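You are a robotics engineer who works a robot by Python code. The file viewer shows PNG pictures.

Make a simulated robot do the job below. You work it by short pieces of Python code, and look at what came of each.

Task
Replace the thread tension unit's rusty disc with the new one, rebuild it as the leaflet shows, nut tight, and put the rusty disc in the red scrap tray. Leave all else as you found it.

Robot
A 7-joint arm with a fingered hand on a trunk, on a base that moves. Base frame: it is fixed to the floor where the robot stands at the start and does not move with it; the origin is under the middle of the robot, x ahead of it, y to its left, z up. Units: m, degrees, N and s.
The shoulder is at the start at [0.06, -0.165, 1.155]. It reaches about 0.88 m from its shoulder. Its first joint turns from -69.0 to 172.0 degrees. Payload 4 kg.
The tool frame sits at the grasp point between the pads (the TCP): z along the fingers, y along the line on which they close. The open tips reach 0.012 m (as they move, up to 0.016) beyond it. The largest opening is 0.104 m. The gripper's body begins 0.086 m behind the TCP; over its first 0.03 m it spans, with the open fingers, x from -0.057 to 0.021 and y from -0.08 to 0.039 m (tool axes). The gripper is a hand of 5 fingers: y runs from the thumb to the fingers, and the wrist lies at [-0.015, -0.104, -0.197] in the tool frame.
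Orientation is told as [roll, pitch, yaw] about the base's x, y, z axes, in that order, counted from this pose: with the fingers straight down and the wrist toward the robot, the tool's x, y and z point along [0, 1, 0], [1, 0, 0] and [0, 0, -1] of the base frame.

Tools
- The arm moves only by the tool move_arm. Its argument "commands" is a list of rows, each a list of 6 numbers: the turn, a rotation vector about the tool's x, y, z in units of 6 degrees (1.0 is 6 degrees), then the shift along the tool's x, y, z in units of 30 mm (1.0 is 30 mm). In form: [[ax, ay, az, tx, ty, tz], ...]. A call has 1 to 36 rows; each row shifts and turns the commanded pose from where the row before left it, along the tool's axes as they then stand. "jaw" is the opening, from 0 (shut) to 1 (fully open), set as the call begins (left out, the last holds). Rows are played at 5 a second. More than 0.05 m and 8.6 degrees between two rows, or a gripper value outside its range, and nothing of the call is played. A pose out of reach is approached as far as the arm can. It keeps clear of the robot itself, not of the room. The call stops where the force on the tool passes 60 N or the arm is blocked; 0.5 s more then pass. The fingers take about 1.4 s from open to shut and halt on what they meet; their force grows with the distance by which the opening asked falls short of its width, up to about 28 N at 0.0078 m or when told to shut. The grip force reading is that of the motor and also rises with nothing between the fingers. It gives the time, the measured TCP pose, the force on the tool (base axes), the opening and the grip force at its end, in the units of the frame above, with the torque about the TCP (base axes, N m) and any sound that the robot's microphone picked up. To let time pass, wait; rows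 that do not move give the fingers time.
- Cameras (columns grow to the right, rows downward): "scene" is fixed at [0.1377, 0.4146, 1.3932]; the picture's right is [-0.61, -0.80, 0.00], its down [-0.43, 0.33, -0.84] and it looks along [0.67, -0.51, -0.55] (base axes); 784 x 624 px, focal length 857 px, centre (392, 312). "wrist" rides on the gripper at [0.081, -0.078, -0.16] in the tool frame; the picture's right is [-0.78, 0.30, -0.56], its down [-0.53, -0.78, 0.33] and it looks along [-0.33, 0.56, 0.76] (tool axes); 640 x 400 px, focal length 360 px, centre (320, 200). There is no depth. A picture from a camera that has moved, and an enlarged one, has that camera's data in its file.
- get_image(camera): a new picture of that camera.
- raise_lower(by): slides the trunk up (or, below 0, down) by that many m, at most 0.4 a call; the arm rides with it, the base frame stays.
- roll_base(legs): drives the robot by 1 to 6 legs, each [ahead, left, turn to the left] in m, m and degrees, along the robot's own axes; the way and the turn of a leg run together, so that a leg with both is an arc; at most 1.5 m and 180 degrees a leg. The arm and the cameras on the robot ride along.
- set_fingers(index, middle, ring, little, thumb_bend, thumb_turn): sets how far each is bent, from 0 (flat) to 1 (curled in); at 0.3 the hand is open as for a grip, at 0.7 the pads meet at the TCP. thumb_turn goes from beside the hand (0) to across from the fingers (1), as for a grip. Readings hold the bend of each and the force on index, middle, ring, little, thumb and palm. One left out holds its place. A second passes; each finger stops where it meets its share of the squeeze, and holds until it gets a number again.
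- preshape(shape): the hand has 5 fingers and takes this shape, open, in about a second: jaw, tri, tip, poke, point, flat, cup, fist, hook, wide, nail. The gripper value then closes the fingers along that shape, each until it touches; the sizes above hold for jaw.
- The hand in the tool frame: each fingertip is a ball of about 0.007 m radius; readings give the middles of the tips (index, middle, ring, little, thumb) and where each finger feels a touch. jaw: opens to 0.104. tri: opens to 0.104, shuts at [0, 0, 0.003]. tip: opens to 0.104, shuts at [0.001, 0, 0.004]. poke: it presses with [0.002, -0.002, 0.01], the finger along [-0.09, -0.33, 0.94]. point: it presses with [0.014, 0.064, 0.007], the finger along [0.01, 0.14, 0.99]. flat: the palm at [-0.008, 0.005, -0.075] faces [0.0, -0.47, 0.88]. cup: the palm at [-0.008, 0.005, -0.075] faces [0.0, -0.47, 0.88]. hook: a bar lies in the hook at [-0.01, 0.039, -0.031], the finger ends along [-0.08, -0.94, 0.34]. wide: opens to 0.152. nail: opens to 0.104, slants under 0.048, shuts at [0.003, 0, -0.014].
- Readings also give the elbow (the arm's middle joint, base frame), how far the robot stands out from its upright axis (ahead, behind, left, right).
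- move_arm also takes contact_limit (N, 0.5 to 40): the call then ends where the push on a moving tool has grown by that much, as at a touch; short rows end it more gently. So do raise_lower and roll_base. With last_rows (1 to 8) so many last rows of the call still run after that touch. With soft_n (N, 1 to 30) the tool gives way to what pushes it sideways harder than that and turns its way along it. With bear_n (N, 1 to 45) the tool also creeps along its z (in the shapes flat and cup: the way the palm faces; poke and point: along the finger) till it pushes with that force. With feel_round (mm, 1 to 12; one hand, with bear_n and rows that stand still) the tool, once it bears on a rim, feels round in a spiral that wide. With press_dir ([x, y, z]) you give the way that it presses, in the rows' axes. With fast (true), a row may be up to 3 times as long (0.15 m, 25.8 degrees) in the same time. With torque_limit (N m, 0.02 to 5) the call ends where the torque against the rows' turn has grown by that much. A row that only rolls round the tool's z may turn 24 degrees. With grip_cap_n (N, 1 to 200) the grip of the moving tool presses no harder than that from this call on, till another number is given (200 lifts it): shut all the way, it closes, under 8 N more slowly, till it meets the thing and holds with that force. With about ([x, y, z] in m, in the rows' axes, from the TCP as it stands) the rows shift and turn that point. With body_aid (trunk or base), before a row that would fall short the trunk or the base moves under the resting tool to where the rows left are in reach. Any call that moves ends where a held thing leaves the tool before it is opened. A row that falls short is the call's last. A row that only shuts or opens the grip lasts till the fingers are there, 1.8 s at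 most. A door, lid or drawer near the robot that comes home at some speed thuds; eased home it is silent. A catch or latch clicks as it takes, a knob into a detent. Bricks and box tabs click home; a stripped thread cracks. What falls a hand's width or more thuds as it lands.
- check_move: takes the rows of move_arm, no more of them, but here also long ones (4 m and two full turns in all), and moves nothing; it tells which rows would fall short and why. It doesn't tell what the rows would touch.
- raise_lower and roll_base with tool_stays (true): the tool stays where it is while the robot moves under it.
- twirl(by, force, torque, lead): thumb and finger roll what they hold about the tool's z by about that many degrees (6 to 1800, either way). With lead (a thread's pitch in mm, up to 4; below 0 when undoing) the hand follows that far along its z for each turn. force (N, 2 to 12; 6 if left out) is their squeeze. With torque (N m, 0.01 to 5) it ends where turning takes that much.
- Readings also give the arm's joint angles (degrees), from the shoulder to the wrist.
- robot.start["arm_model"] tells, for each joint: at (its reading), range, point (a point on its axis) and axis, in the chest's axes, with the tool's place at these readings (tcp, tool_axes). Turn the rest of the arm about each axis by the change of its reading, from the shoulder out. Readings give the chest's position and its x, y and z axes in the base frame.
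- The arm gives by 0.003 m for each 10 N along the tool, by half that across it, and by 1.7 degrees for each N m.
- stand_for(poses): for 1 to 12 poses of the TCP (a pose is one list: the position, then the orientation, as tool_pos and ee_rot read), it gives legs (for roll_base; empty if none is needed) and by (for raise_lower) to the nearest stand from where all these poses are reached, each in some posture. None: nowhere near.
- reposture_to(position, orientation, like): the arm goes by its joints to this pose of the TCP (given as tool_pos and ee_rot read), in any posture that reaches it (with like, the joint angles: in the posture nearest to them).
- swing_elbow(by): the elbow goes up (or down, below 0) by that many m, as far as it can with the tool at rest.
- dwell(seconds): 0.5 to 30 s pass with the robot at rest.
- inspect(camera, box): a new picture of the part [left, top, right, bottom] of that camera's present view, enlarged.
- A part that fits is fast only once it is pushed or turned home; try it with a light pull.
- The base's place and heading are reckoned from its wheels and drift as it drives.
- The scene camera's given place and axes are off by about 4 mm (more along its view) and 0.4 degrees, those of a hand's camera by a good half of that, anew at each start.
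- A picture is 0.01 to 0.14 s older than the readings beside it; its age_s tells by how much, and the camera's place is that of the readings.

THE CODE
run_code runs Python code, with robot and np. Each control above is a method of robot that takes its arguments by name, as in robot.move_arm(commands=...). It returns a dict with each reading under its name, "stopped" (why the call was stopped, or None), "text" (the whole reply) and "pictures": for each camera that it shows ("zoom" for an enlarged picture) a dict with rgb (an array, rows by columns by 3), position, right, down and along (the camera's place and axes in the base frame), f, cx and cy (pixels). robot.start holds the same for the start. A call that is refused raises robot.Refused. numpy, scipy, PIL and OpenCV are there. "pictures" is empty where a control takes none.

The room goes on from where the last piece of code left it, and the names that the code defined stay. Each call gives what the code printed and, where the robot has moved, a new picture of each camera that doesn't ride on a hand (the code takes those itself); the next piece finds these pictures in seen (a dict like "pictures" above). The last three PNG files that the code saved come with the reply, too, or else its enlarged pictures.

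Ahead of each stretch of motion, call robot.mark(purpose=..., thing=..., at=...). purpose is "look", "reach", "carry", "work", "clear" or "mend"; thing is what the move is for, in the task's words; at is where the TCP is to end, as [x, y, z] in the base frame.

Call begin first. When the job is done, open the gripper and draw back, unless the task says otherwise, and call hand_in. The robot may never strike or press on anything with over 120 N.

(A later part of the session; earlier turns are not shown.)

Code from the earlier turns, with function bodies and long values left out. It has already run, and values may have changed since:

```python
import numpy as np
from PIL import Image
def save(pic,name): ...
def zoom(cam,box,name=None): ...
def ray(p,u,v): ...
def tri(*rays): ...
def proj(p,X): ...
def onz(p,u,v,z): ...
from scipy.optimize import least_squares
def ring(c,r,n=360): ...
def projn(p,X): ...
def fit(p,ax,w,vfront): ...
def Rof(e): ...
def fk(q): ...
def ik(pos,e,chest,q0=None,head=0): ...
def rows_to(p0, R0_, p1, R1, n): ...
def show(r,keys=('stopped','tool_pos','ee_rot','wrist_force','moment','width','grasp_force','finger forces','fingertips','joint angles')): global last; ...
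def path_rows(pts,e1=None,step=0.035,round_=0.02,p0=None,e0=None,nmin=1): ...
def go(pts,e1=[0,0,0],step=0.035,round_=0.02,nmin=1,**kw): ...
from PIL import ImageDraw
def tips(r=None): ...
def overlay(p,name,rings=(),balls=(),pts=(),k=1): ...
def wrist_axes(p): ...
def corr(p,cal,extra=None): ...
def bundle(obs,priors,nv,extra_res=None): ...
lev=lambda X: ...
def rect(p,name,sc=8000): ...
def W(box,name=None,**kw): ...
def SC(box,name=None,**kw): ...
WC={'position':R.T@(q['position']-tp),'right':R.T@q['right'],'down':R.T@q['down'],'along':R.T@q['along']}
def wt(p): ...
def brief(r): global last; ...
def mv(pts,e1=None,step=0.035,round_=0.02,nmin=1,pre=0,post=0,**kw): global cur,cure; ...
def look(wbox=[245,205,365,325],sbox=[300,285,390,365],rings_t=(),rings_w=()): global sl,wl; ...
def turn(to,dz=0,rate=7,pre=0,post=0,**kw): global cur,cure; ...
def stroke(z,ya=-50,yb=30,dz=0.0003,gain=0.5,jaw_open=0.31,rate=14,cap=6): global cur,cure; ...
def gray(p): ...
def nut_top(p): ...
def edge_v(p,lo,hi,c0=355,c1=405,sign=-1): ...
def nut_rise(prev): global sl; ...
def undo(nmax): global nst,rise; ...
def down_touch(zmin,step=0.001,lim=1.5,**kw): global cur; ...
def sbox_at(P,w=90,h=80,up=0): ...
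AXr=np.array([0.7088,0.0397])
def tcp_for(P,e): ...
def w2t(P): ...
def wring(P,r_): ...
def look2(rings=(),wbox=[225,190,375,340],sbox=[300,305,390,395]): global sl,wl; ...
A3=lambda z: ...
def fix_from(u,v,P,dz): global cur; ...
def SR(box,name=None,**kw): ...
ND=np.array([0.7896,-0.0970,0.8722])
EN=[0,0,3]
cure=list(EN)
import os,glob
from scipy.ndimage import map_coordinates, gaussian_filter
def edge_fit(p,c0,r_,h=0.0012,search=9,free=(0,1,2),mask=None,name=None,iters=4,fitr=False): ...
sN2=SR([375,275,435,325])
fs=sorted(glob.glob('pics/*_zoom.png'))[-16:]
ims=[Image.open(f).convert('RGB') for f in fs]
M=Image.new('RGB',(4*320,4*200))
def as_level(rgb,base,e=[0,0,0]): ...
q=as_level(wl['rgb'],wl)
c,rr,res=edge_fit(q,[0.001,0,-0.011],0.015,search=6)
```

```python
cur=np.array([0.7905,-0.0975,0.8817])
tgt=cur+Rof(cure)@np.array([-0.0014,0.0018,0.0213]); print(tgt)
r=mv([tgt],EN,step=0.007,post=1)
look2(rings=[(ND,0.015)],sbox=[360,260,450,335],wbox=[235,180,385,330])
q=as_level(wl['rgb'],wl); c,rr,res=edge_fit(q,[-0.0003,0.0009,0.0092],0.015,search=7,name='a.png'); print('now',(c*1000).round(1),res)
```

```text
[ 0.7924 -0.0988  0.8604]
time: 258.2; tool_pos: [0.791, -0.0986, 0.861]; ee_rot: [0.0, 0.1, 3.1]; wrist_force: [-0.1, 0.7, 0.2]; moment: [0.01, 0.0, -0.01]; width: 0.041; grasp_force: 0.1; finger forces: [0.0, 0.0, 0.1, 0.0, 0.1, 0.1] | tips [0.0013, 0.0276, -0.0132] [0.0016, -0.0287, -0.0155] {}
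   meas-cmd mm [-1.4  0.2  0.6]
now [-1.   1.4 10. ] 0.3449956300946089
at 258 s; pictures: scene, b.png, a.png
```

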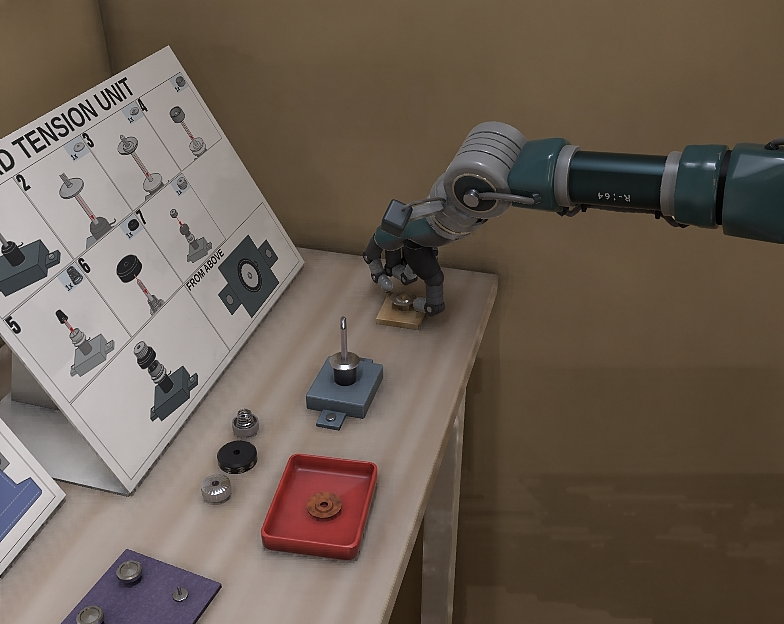

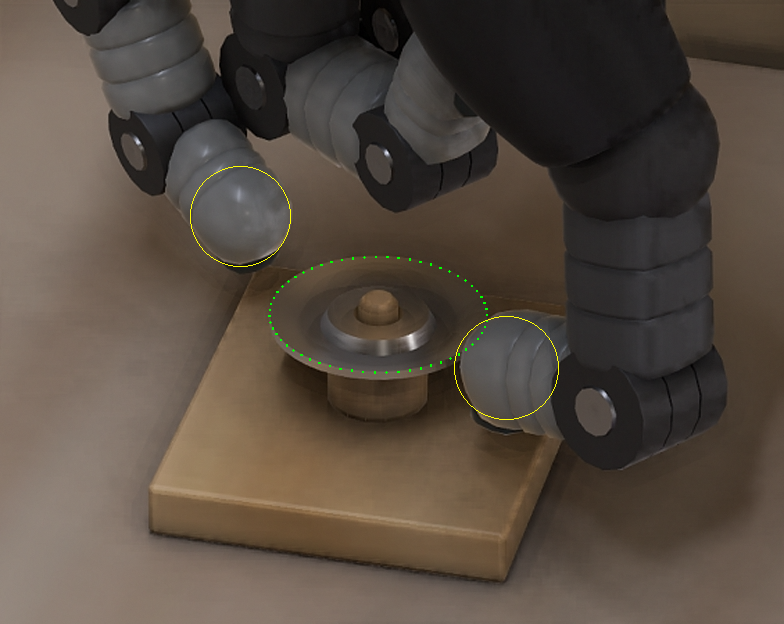

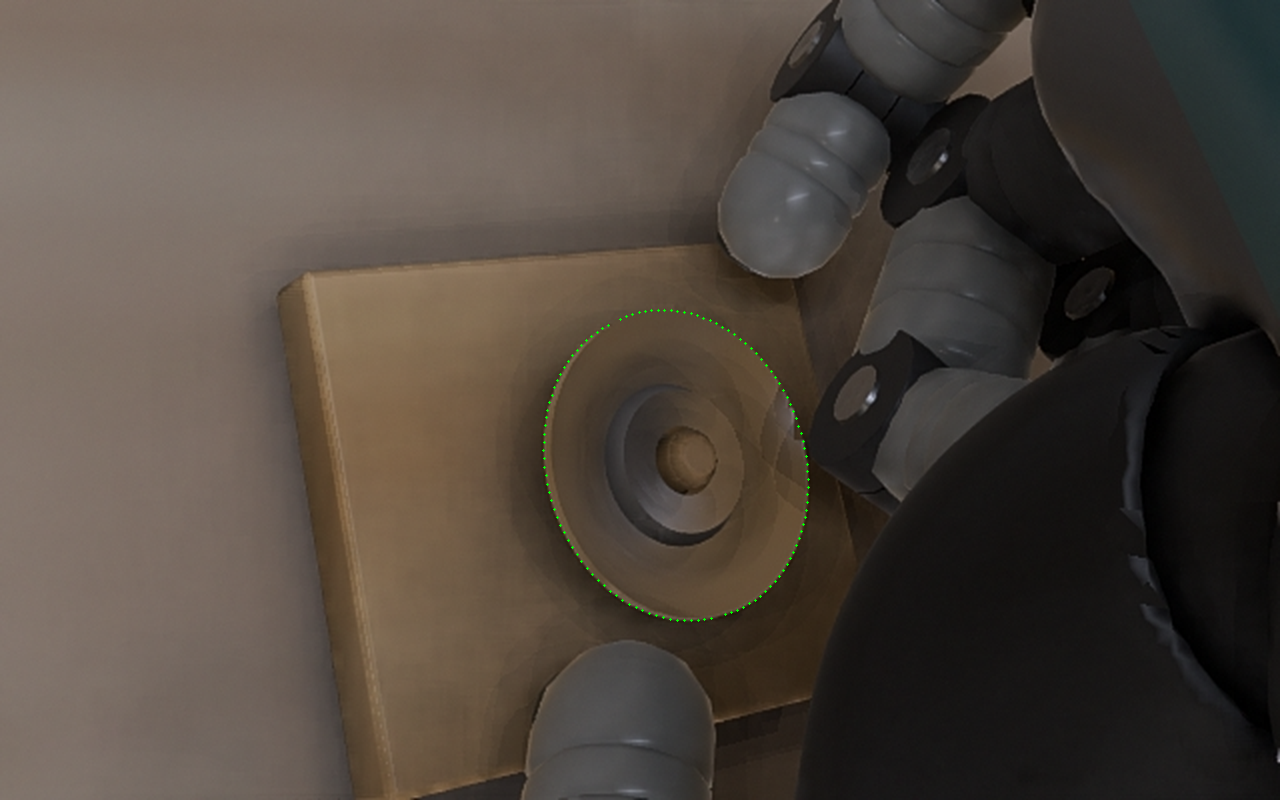

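```python
r=robot.move_arm(commands=[[0.]*6],jaw=0.0,grip_cap_n=5); show(r)
look2(rings=[(ND,0.015)],sbox=[360,260,450,335],wbox=[235,180,385,330])
q=as_level(wl['rgb'],wl); c,rr,res=edge_fit(q,[-0.0003,0.0009,0.0092],0.015,search=7,name='a.png'); print('now',(c*1000).round(1),res)
```

```text
time: 259.9
tool_pos: [0.7924, -0.098, 0.862]
ee_rot: [0.0, 0.1, 3.1]
wrist_force: [-0.5, 0.5, 3.3]
mean force: [-0.05, 0.26, 0.95]
moment: [-0.03, -0.02, 0.01]
width: 0.0203
grasp_force: 5.2
shape: nail
bend: [0.72, 0.96, 0.98, 0.99, 0.5, 1.0]
finger forces: [7.3, 0.1, 0.1, 0.0, 7.6, 0.0]
fingertips: [[0.0035, 0.017, -0.0124], [-0.0099, -0.0036, -0.0532], [-0.0252, -0.0075, -0.06], [-0.0353, -0.0079, -0.066], [0.0019, -0.0194, -0.0141]]
touch: [[0.0019, 0.0112, -0.0083], -, -, -, [0.0026, -0.015, -0.009]]
joint angles: [80.5, 14.7, -87.8, 39.2, -112.9, 48.9, -151.1]
elbow: [0.3918, -0.2313, 1.1031]
joints allow a turn about the tool's z of: [40.0, -10.0]
trunk travel left (down, up): [-0.654, 0.256]
robot x, y, heading: [0.0023, -0.0053, -0.0]
stands out: [0.852, 0.24, 0.24, 0.299]
chest position: [0.0038, -0.0034, 1.1588]
chest axes: [[1.0, 0.0, -0.0032], [0.0001, 1.0, 0.0018], [0.0032, -0.0018, 1.0]]
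now [-1.3  1.6  8.4] 0.28224616429861477
at 260 s; pictures: scene, b.png, a.png
```

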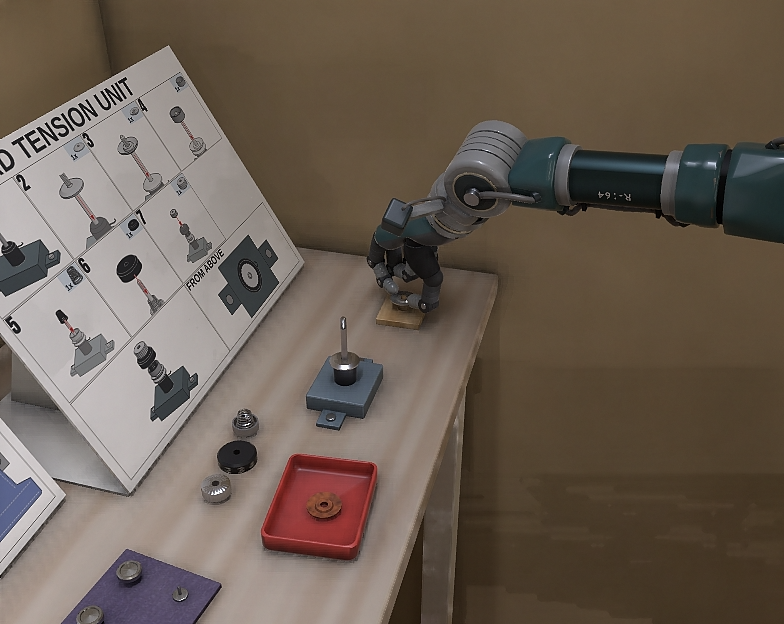

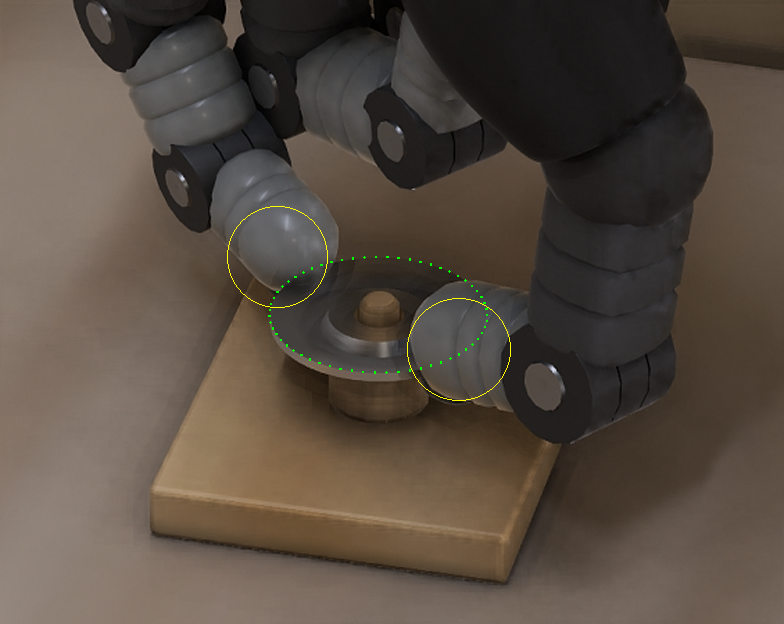

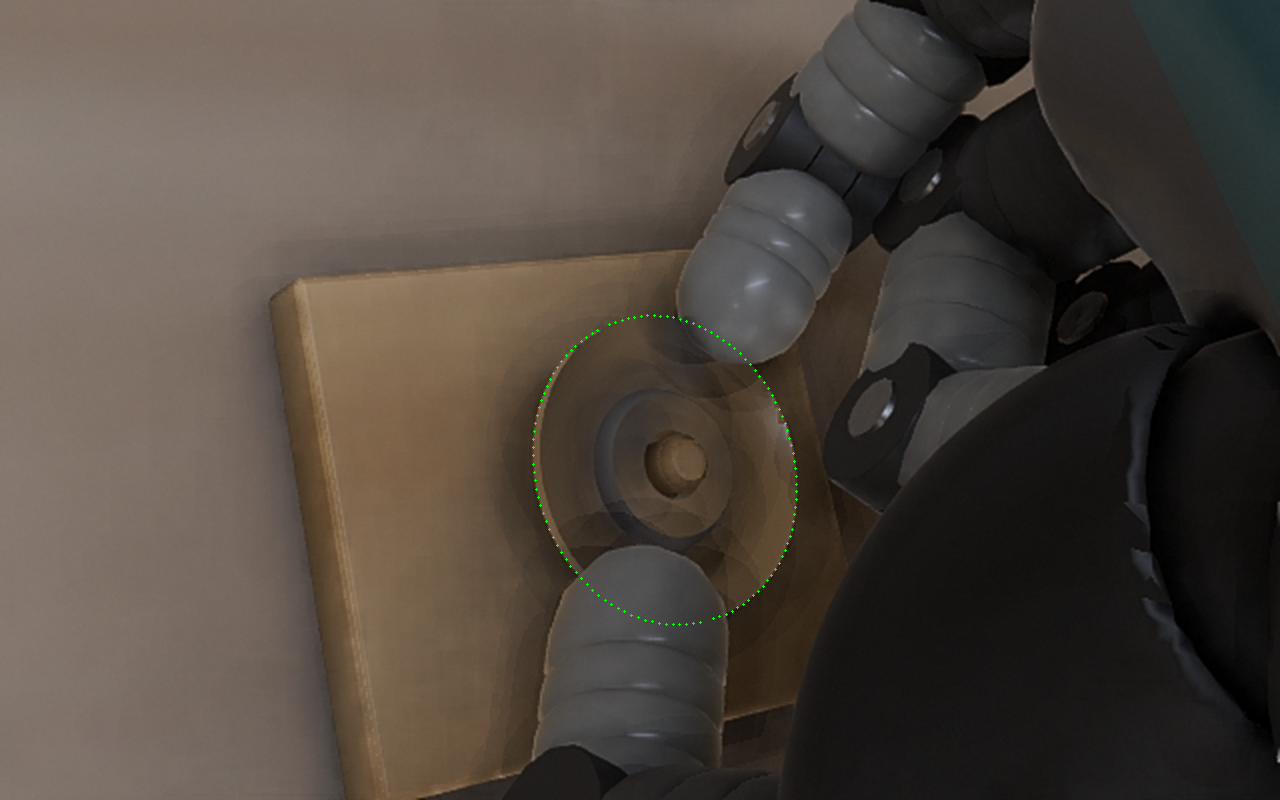

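```python
z=zoom('scene',[382,280,426,314]); a=np.asarray(z['rgb']).astype(float); Image.fromarray(np.clip((a/255)**0.7*300,0,255).astype(np.uint8)).save('a.png')
z=zoom('wrist',[290,210,370,260]); a=np.asarray(z['rgb']).astype(float); Image.fromarray(np.clip((a/255)**0.7*300,0,255).astype(np.uint8)).resize((1280,800),Image.LANCZOS).save('b.png')
a=np.array(Image.open('pics/226_zoom.png').convert('RGB')).astype(float)[80:230,240:480]; b=np.asarray(wl['rgb']).astype(float)[80:230,240:480]
Image.fromarray(np.clip((np.hstack([a,b])/255)**0.6*330,0,255).astype(np.uint8)).resize((1440,450),Image.LANCZOS).save('c.png')
```

```text
at 260 s; pictures: a.png, b.png, c.png
```

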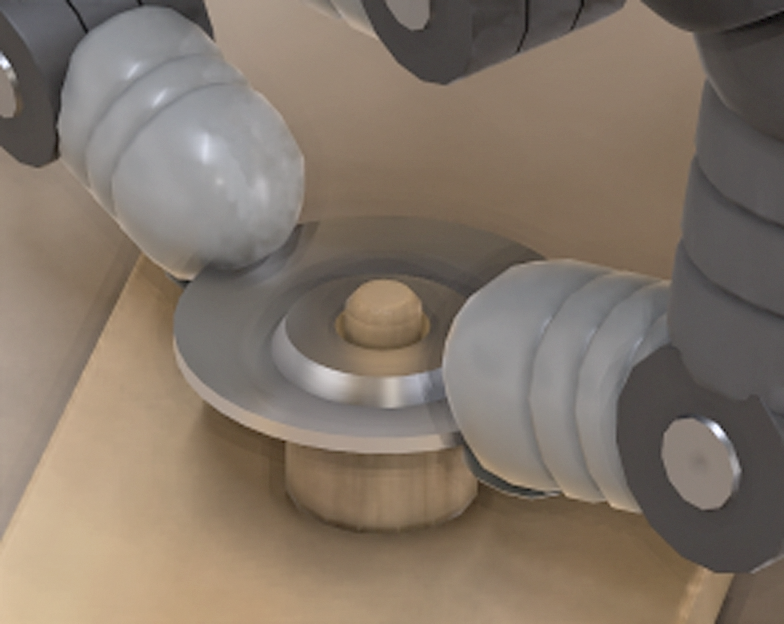

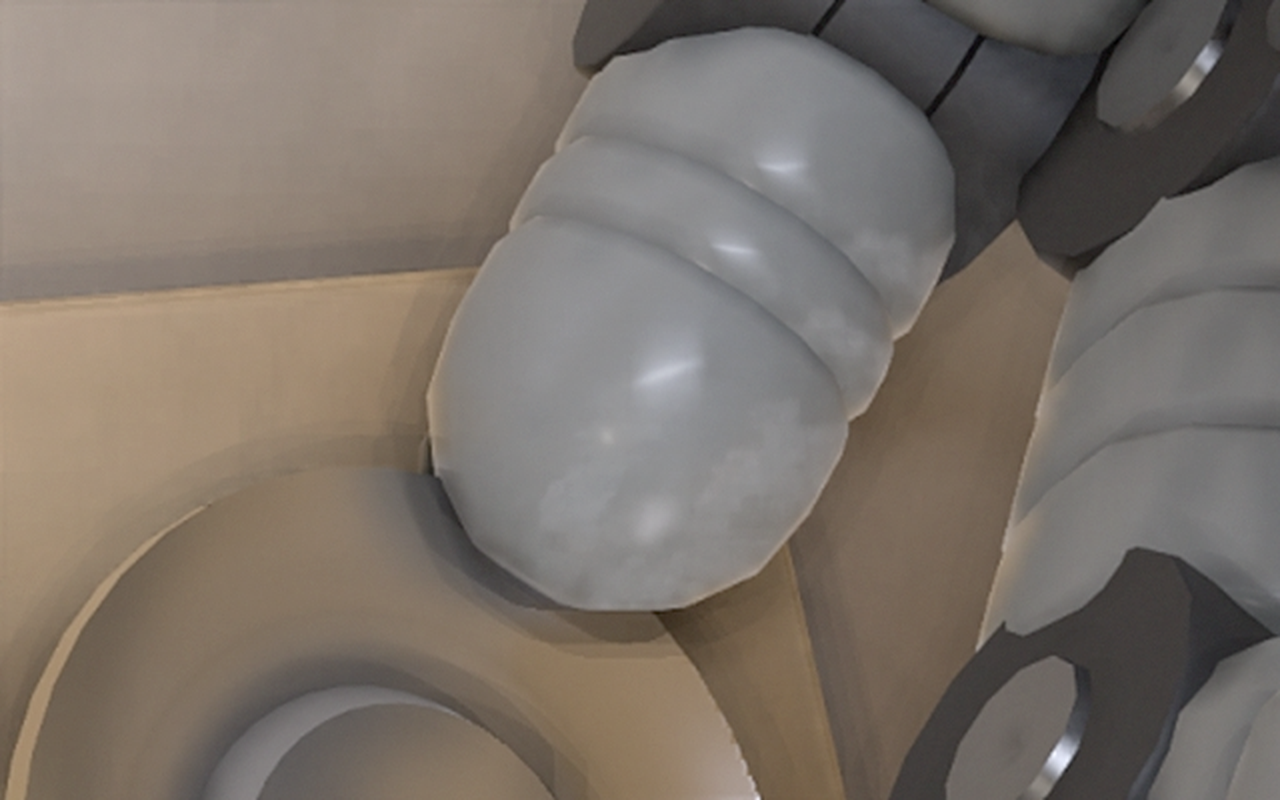

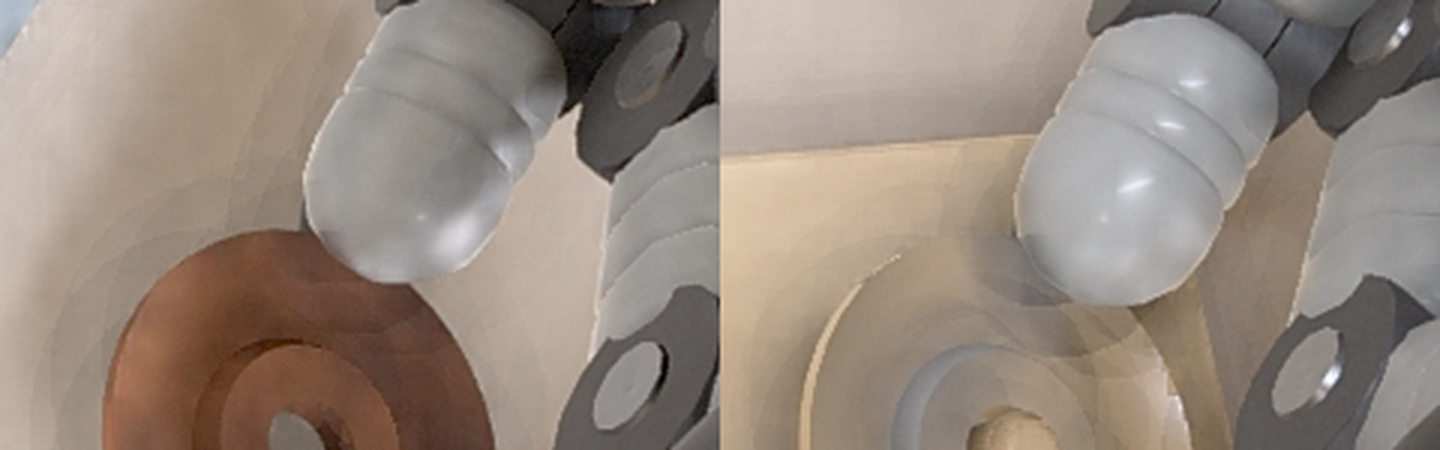

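```python
robot.mark(purpose='carry',thing='new disc',at=[0.709,0.038,0.888])
r=mv([cur+[0,0,0.014]],EN,step=0.004)
look2(sbox=[360,255,450,330],wbox=[235,180,385,330])
q=as_level(wl['rgb'],wl); c,rr,res=edge_fit(q,[-0.0008,0.0012,0.009],0.015,search=7,name='a.png'); print('now',(c*1000).round(1),res)
```

```text
time: 261.4; tool_pos: [0.7938, -0.0997, 0.8747]; ee_rot: [0.0, 0.1, 3.1]; wrist_force: [-0.1, 0.7, 0.3]; moment: [-0.03, 0.02, -0.01]; width: 0.0205; grasp_force: 5.2; finger forces: [8.1, 0.1, 0.0, 0.0, 9.3, 0.0] | tips [0.0035, 0.017, -0.0124] [0.0038, -0.0197, -0.0151] {'touch': [[0.0016, 0.0127, -0.009], None, None, None, [0.004, -0.0153, -0.009]]}
   meas-cmd mm [ 1.4 -0.9  0.3]
now [-0.9  1.6  7.9] 0.3312760412544599
at 261 s; pictures: scene, b.png, a.png
```

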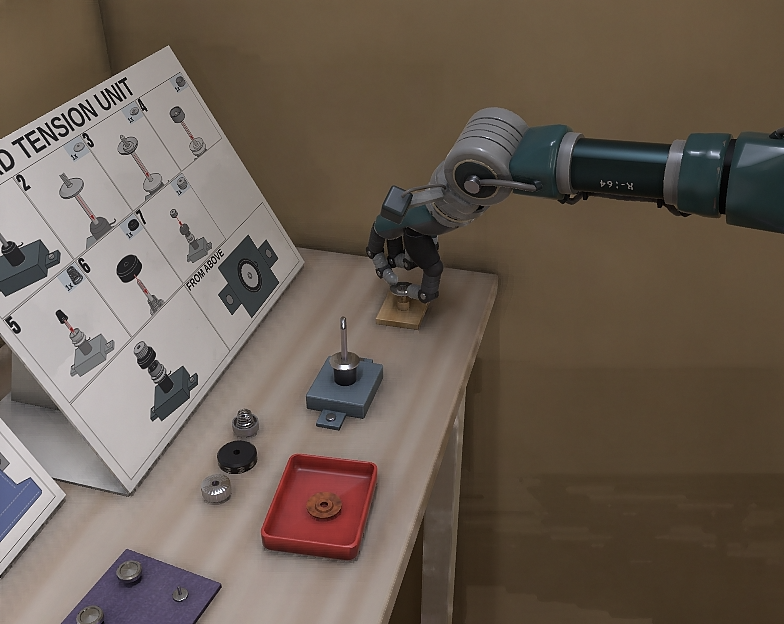

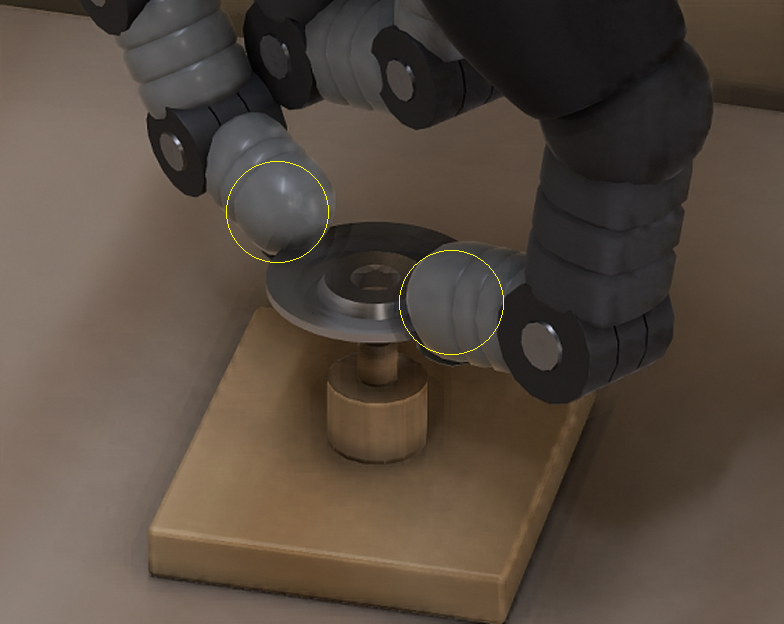

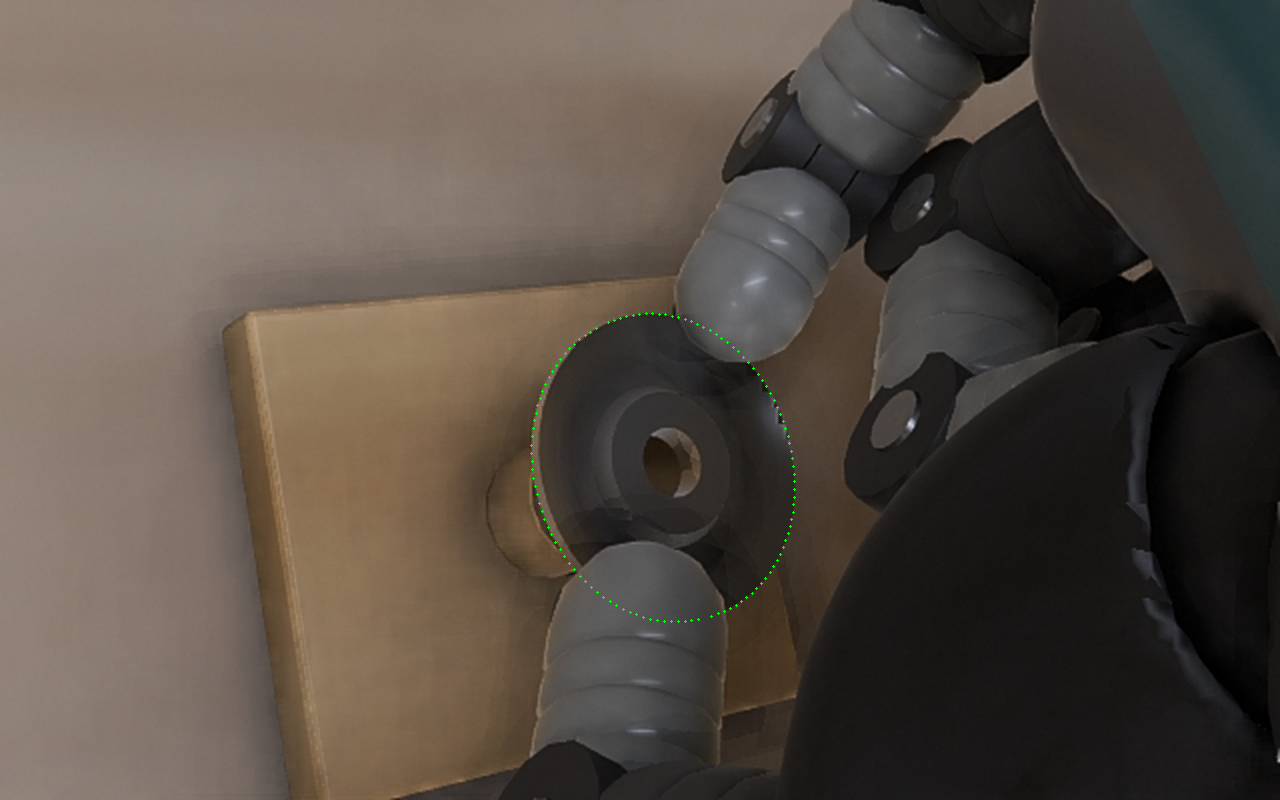

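```python
cur=np.array([0.7925,-0.0987,0.8748]); EN2=[0,0,10]
DT=np.array([0.0027,-0.0020,-0.0100])   # disc top centre in the tool frame
th=np.array([AXr[0],AXr[1],0.9505])-Rof(EN2)@DT; print(th)
rows=path_rows([[cur[0],cur[1],0.945],[th[0]+0.01,th[1]-0.015,0.958],[th[0],th[1],0.950]],EN2,0.03,0.035,p0=cur,e0=cure)+path_rows([th],EN2,0.004,p0=[th[0],th[1],0.950],e0=EN2)+[[0.]*6]
r=robot.move_arm(commands=rows); brief(r); cur=th.copy(); cure=list(EN2)
look2(sbox=[310,280,380,340],wbox=[245,195,365,315],rings=[(cur+Rof(cure)@DT,0.015),(A3(0.8903),0.015)])
```

```text
[0.7112 0.0374 0.9405]
time: 264.6; tool_pos: [0.7104, 0.0368, 0.9409]; ee_rot: [-0.2, 0.3, 10.2]; wrist_force: [-0.8, 0.2, -0.6]; moment: [0.0, 0.01, 0.02]; width: 0.0201; grasp_force: 5.2; finger forces: [7.4, 0.0, 0.0, 0.0, 7.2, 0.0] | tips [0.0035, 0.017, -0.0124] [0.0013, -0.0201, -0.0136] {'touch': [[0.0013, 0.012, -0.0076], None, None, None, [0.0028, -0.015, -0.0083]]}
at 265 s; pictures: scene, a.png, b.png
```

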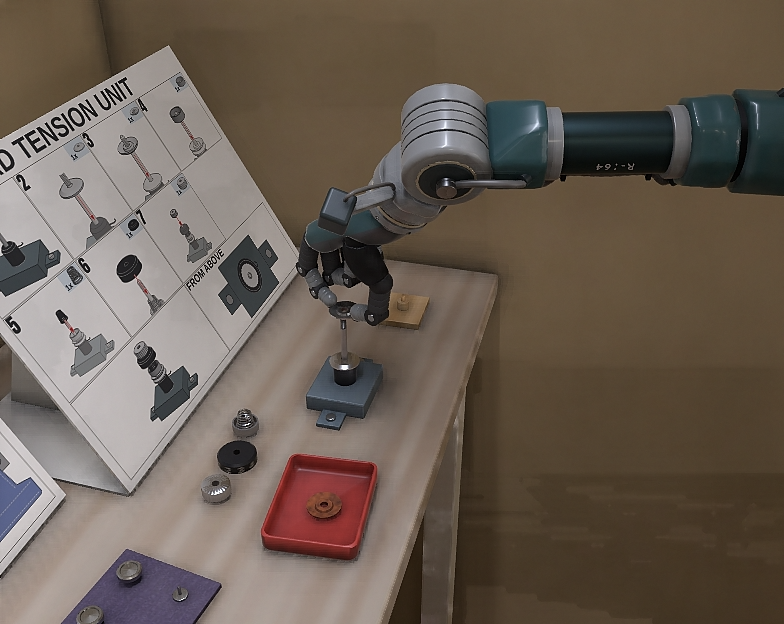

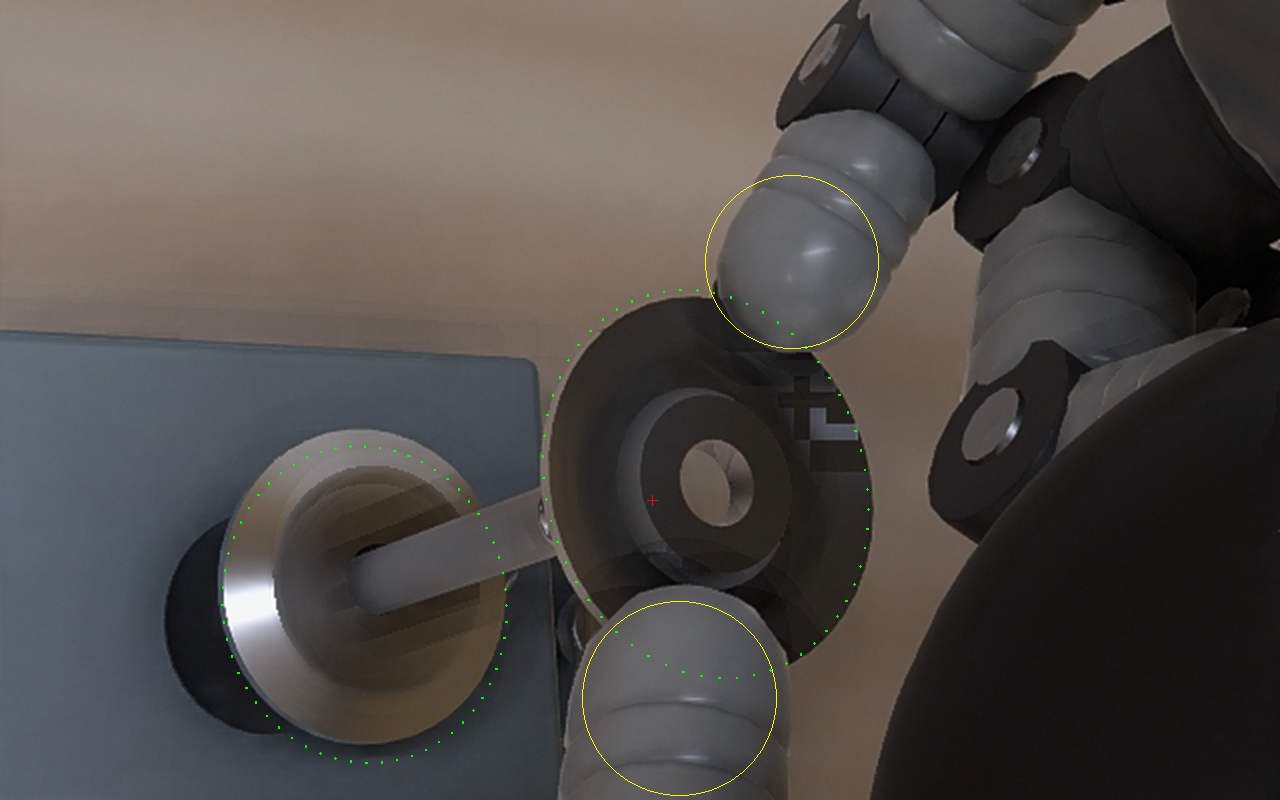

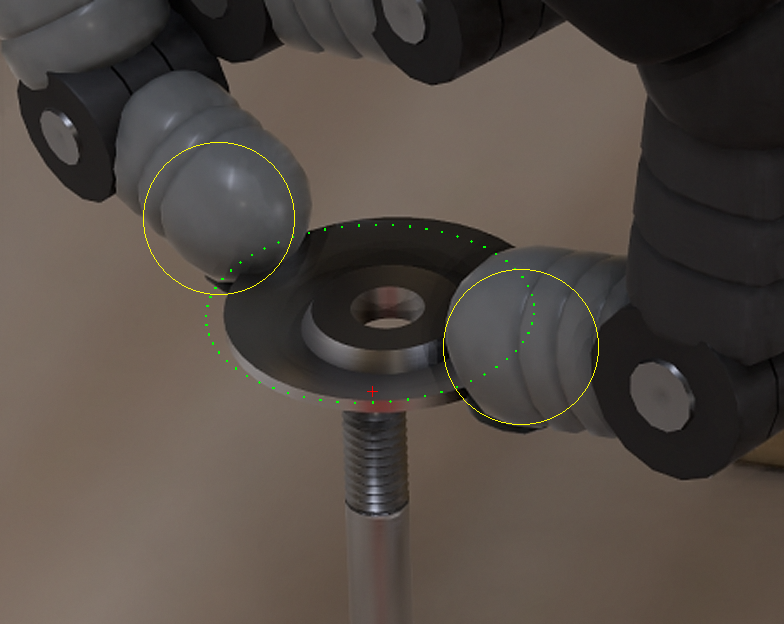

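```python
sL=SR([320,340,370,380])
cL,rL,res=edge_fit(sL,A3(0.8903),0.015,free=(0,1),search=10,name='c.png',mask=lambda E_:E_[:,1]>330); print('lower disc',cL,res)
cw,_,res=edge_fit(wl,np.array(cL)+[0.0012,0.001,0],0.015,free=(0,1),search=6,name='a.png'); print('in wrist',cw,res)
def align(hole_w,hole_s,known,known_seen,ztool,zread,sz=0.0007):
    """world place of the held part's hole from both cameras"""
    R=Rof(cure); uvk=proj(wl,known_seen)
    def f(x):
        d=x[:3]*1e-3; q=dict(wl); q['position']=wl['position']+d; H=np.array(A3(0.95))+x[3:6]*1e-3
        zt=(R.T@(H-cur-d))[2]
        pw=wl['f']/0.2*1e-3; ps=sl['f']/0.83*1e-3
        return np.r_[(proj(q,known)-uvk)/pw/0.3,(proj(q,H)-np.array(hole_w)/2)/pw/0.15,(proj(sl,H)-hole_s)/ps/0.2,(zt-ztool)/sz,(cur[2]+d[2]-zread)/0.0006]
    o=least_squares(f,np.zeros(6)); sd=np.sqrt(np.diag(np.linalg.inv(o.jac.T@o.jac)))
    print('hand err',o.x[:3].round(1),'hole off axis',o.x[3:5].round(2),'+-',sd[3:5].round(2),'hole z %.4f'%(0.95+o.x[5]*1e-3),'res',o.fun.round(1)); return o.x*1e-3
x=align((716,482),(388,305),cL,cw,-0.0100,0.9408)
```

```text
lower disc [0.7099 0.0392 0.8903] 0.0
in wrist [0.7102 0.0407 0.8903] 0.31102445989218463
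hand err [-0.4 -1.4  0.3] hole off axis [-0.4  -1.75] +- [0.55 0.39] hole z 0.9508 res [ 0.1  0.2 -0.  -0.1  0.1  0.  -0.   0. ]
at 265 s; pictures: c.png, a.png
```

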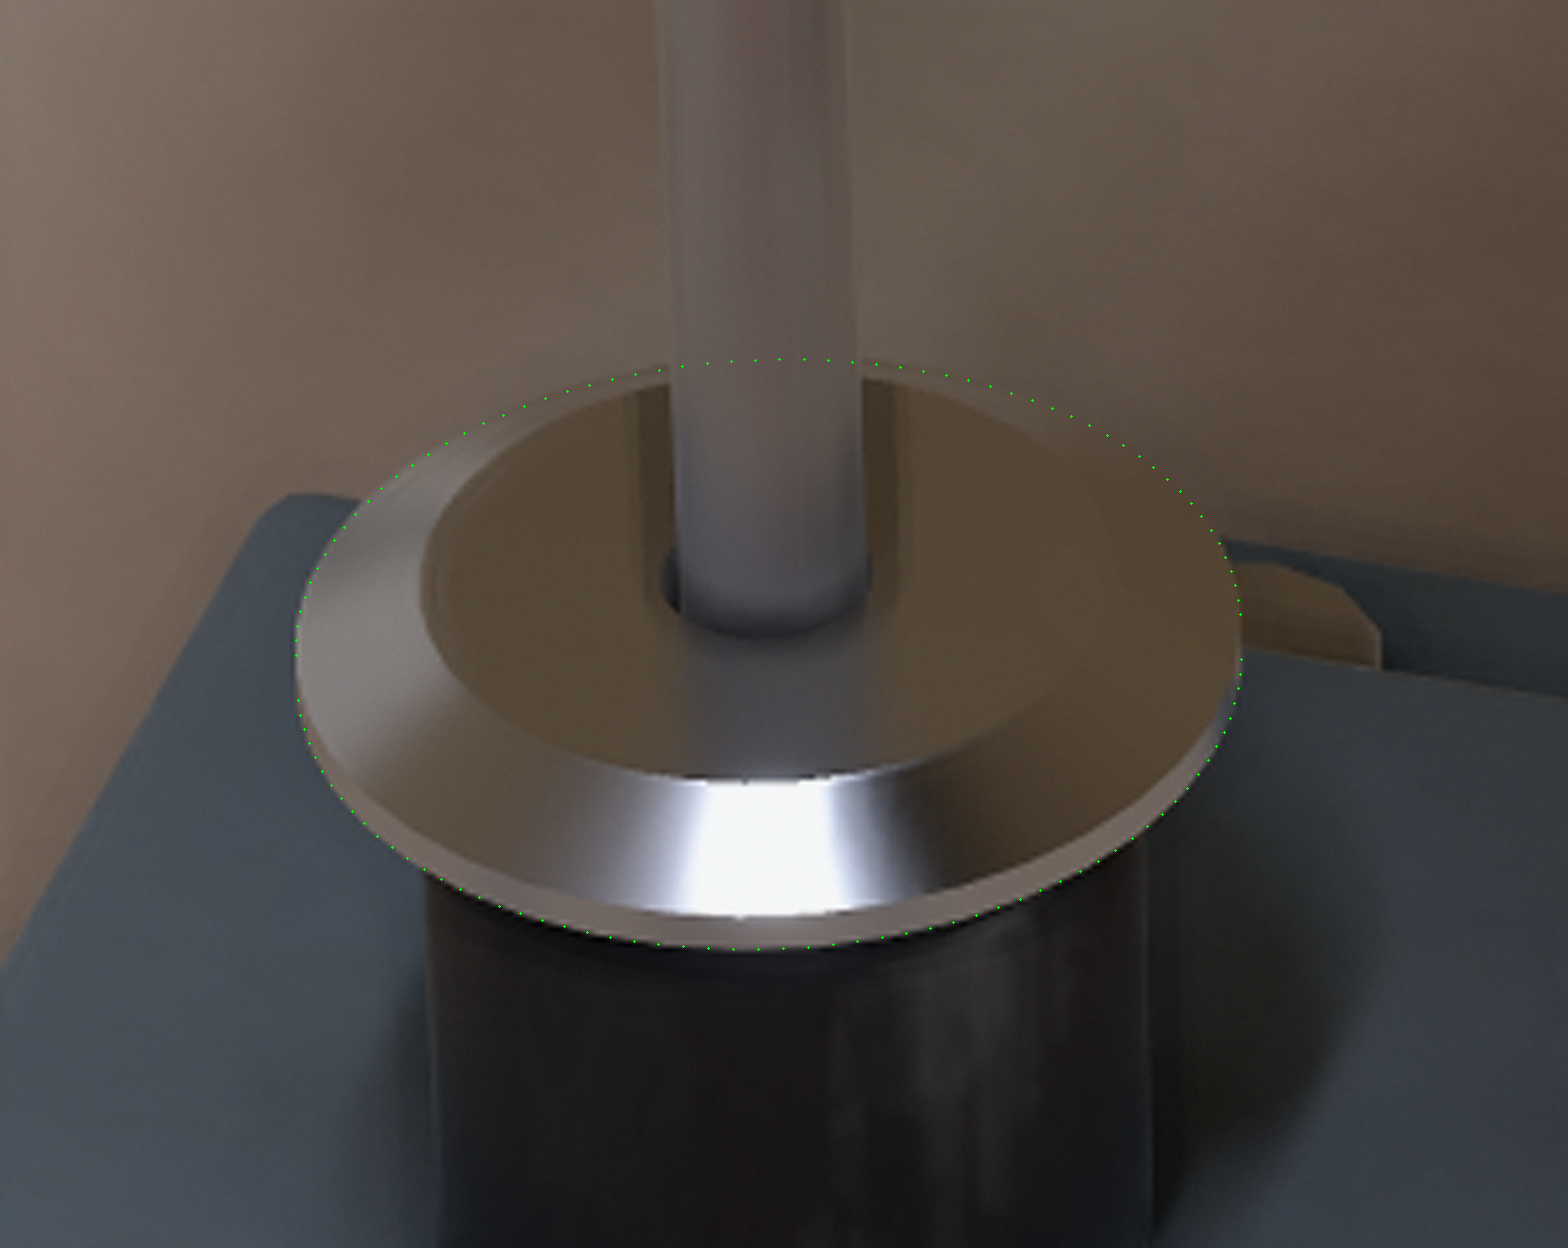

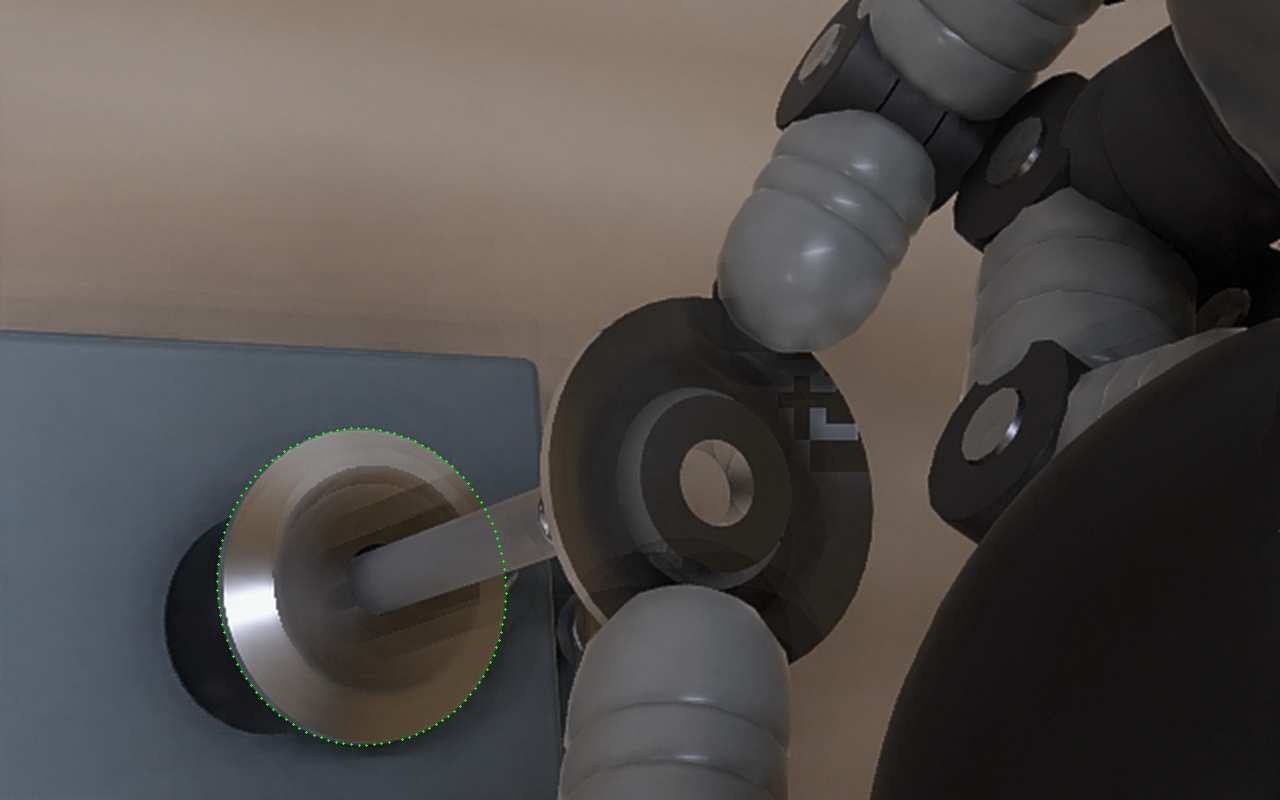

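```python
r=mv([cur+[0.0006,0.0016,-0.0015],cur+[0.0006,0.0016,-0.0048]],step=0.002,round_=0.001,post=1)
look2(sbox=[310,285,380,345],wbox=[265,205,365,305],rings=[(A3(0.9460),0.0035)])
```

```text
time: 265.7; tool_pos: [0.7105, 0.0378, 0.9351]; ee_rot: [-0.2, 0.3, 10.2]; wrist_force: [0.0, -0.8, -0.9]; moment: [-0.01, 0.01, -0.02]; width: 0.0201; grasp_force: 5.1; finger forces: [7.5, 0.0, 0.1, 0.0, 7.4, 0.1] | tips [0.0035, 0.017, -0.0124] [0.0013, -0.0201, -0.0136] {'touch': [[0.0011, 0.012, -0.0088], None, None, None, [0.0031, -0.0155, -0.0084]]}
   meas-cmd mm [-1.3 -1.2 -0.6]
at 266 s; pictures: scene, a.png, b.png
```

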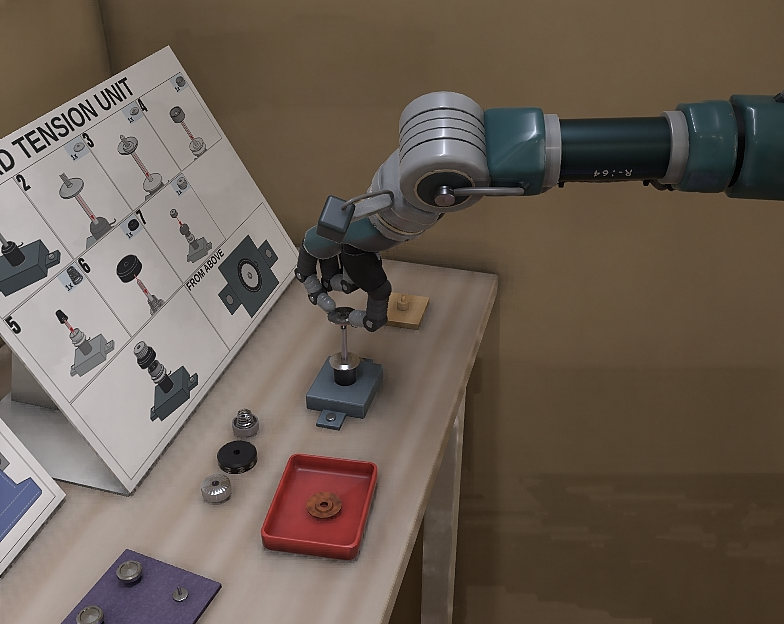

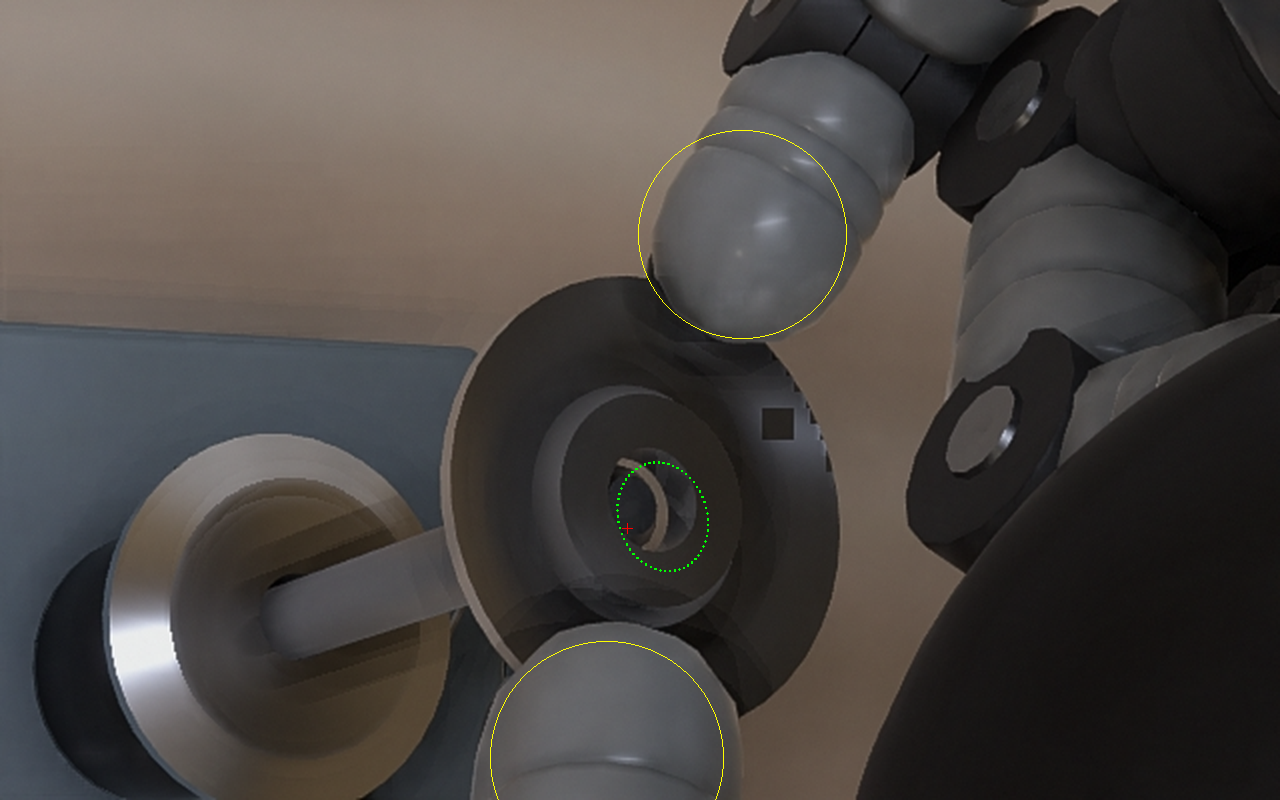

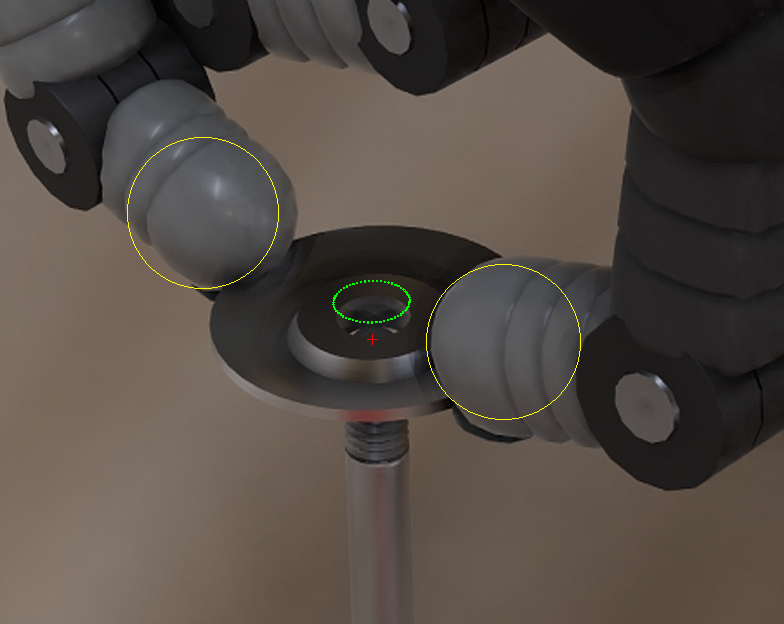

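```python
def slide(steps,lim=2.5,**kw):
    global cur
    R=Rof(cure); rows=[[0.,0.,0.]+[float(v) for v in R.T@np.array([0,0,-s/1000])/0.03] for s in steps]
    r=robot.move_arm(commands=rows,contact_limit=lim,**kw); brief(r)
    cur=cur.copy(); cur[2]=cur[2]-sum(steps)/1000 if r['stopped'] is None else r['tool_pos'][2]
    return r
cur=cur+[-0.0008,-0.001,-0.0003]
r=slide([1,1.5,1.5,2,3]+[4]*8+[3,2])
look2(sbox=[300,300,390,390],wbox=[245,185,385,325],rings=[(A3(0.8965),0.015)])
```

```text
time: 269.1; tool_pos: [0.7113, 0.0385, 0.889]; ee_rot: [-0.2, 0.3, 10.2]; wrist_force: [-0.4, -0.7, 0.0]; moment: [0.03, 0.03, 0.02]; width: 0.0203; grasp_force: 5.1; finger forces: [8.4, 0.1, 0.1, 0.0, 9.2, 0.1] | tips [0.0035, 0.017, -0.0124] [0.0019, -0.0205, -0.0143] {'touch': [[0.001, 0.0119, -0.0079], None, None, None, [0.004, -0.0153, -0.0077]]}
at 269 s; pictures: scene, a.png, b.png
```

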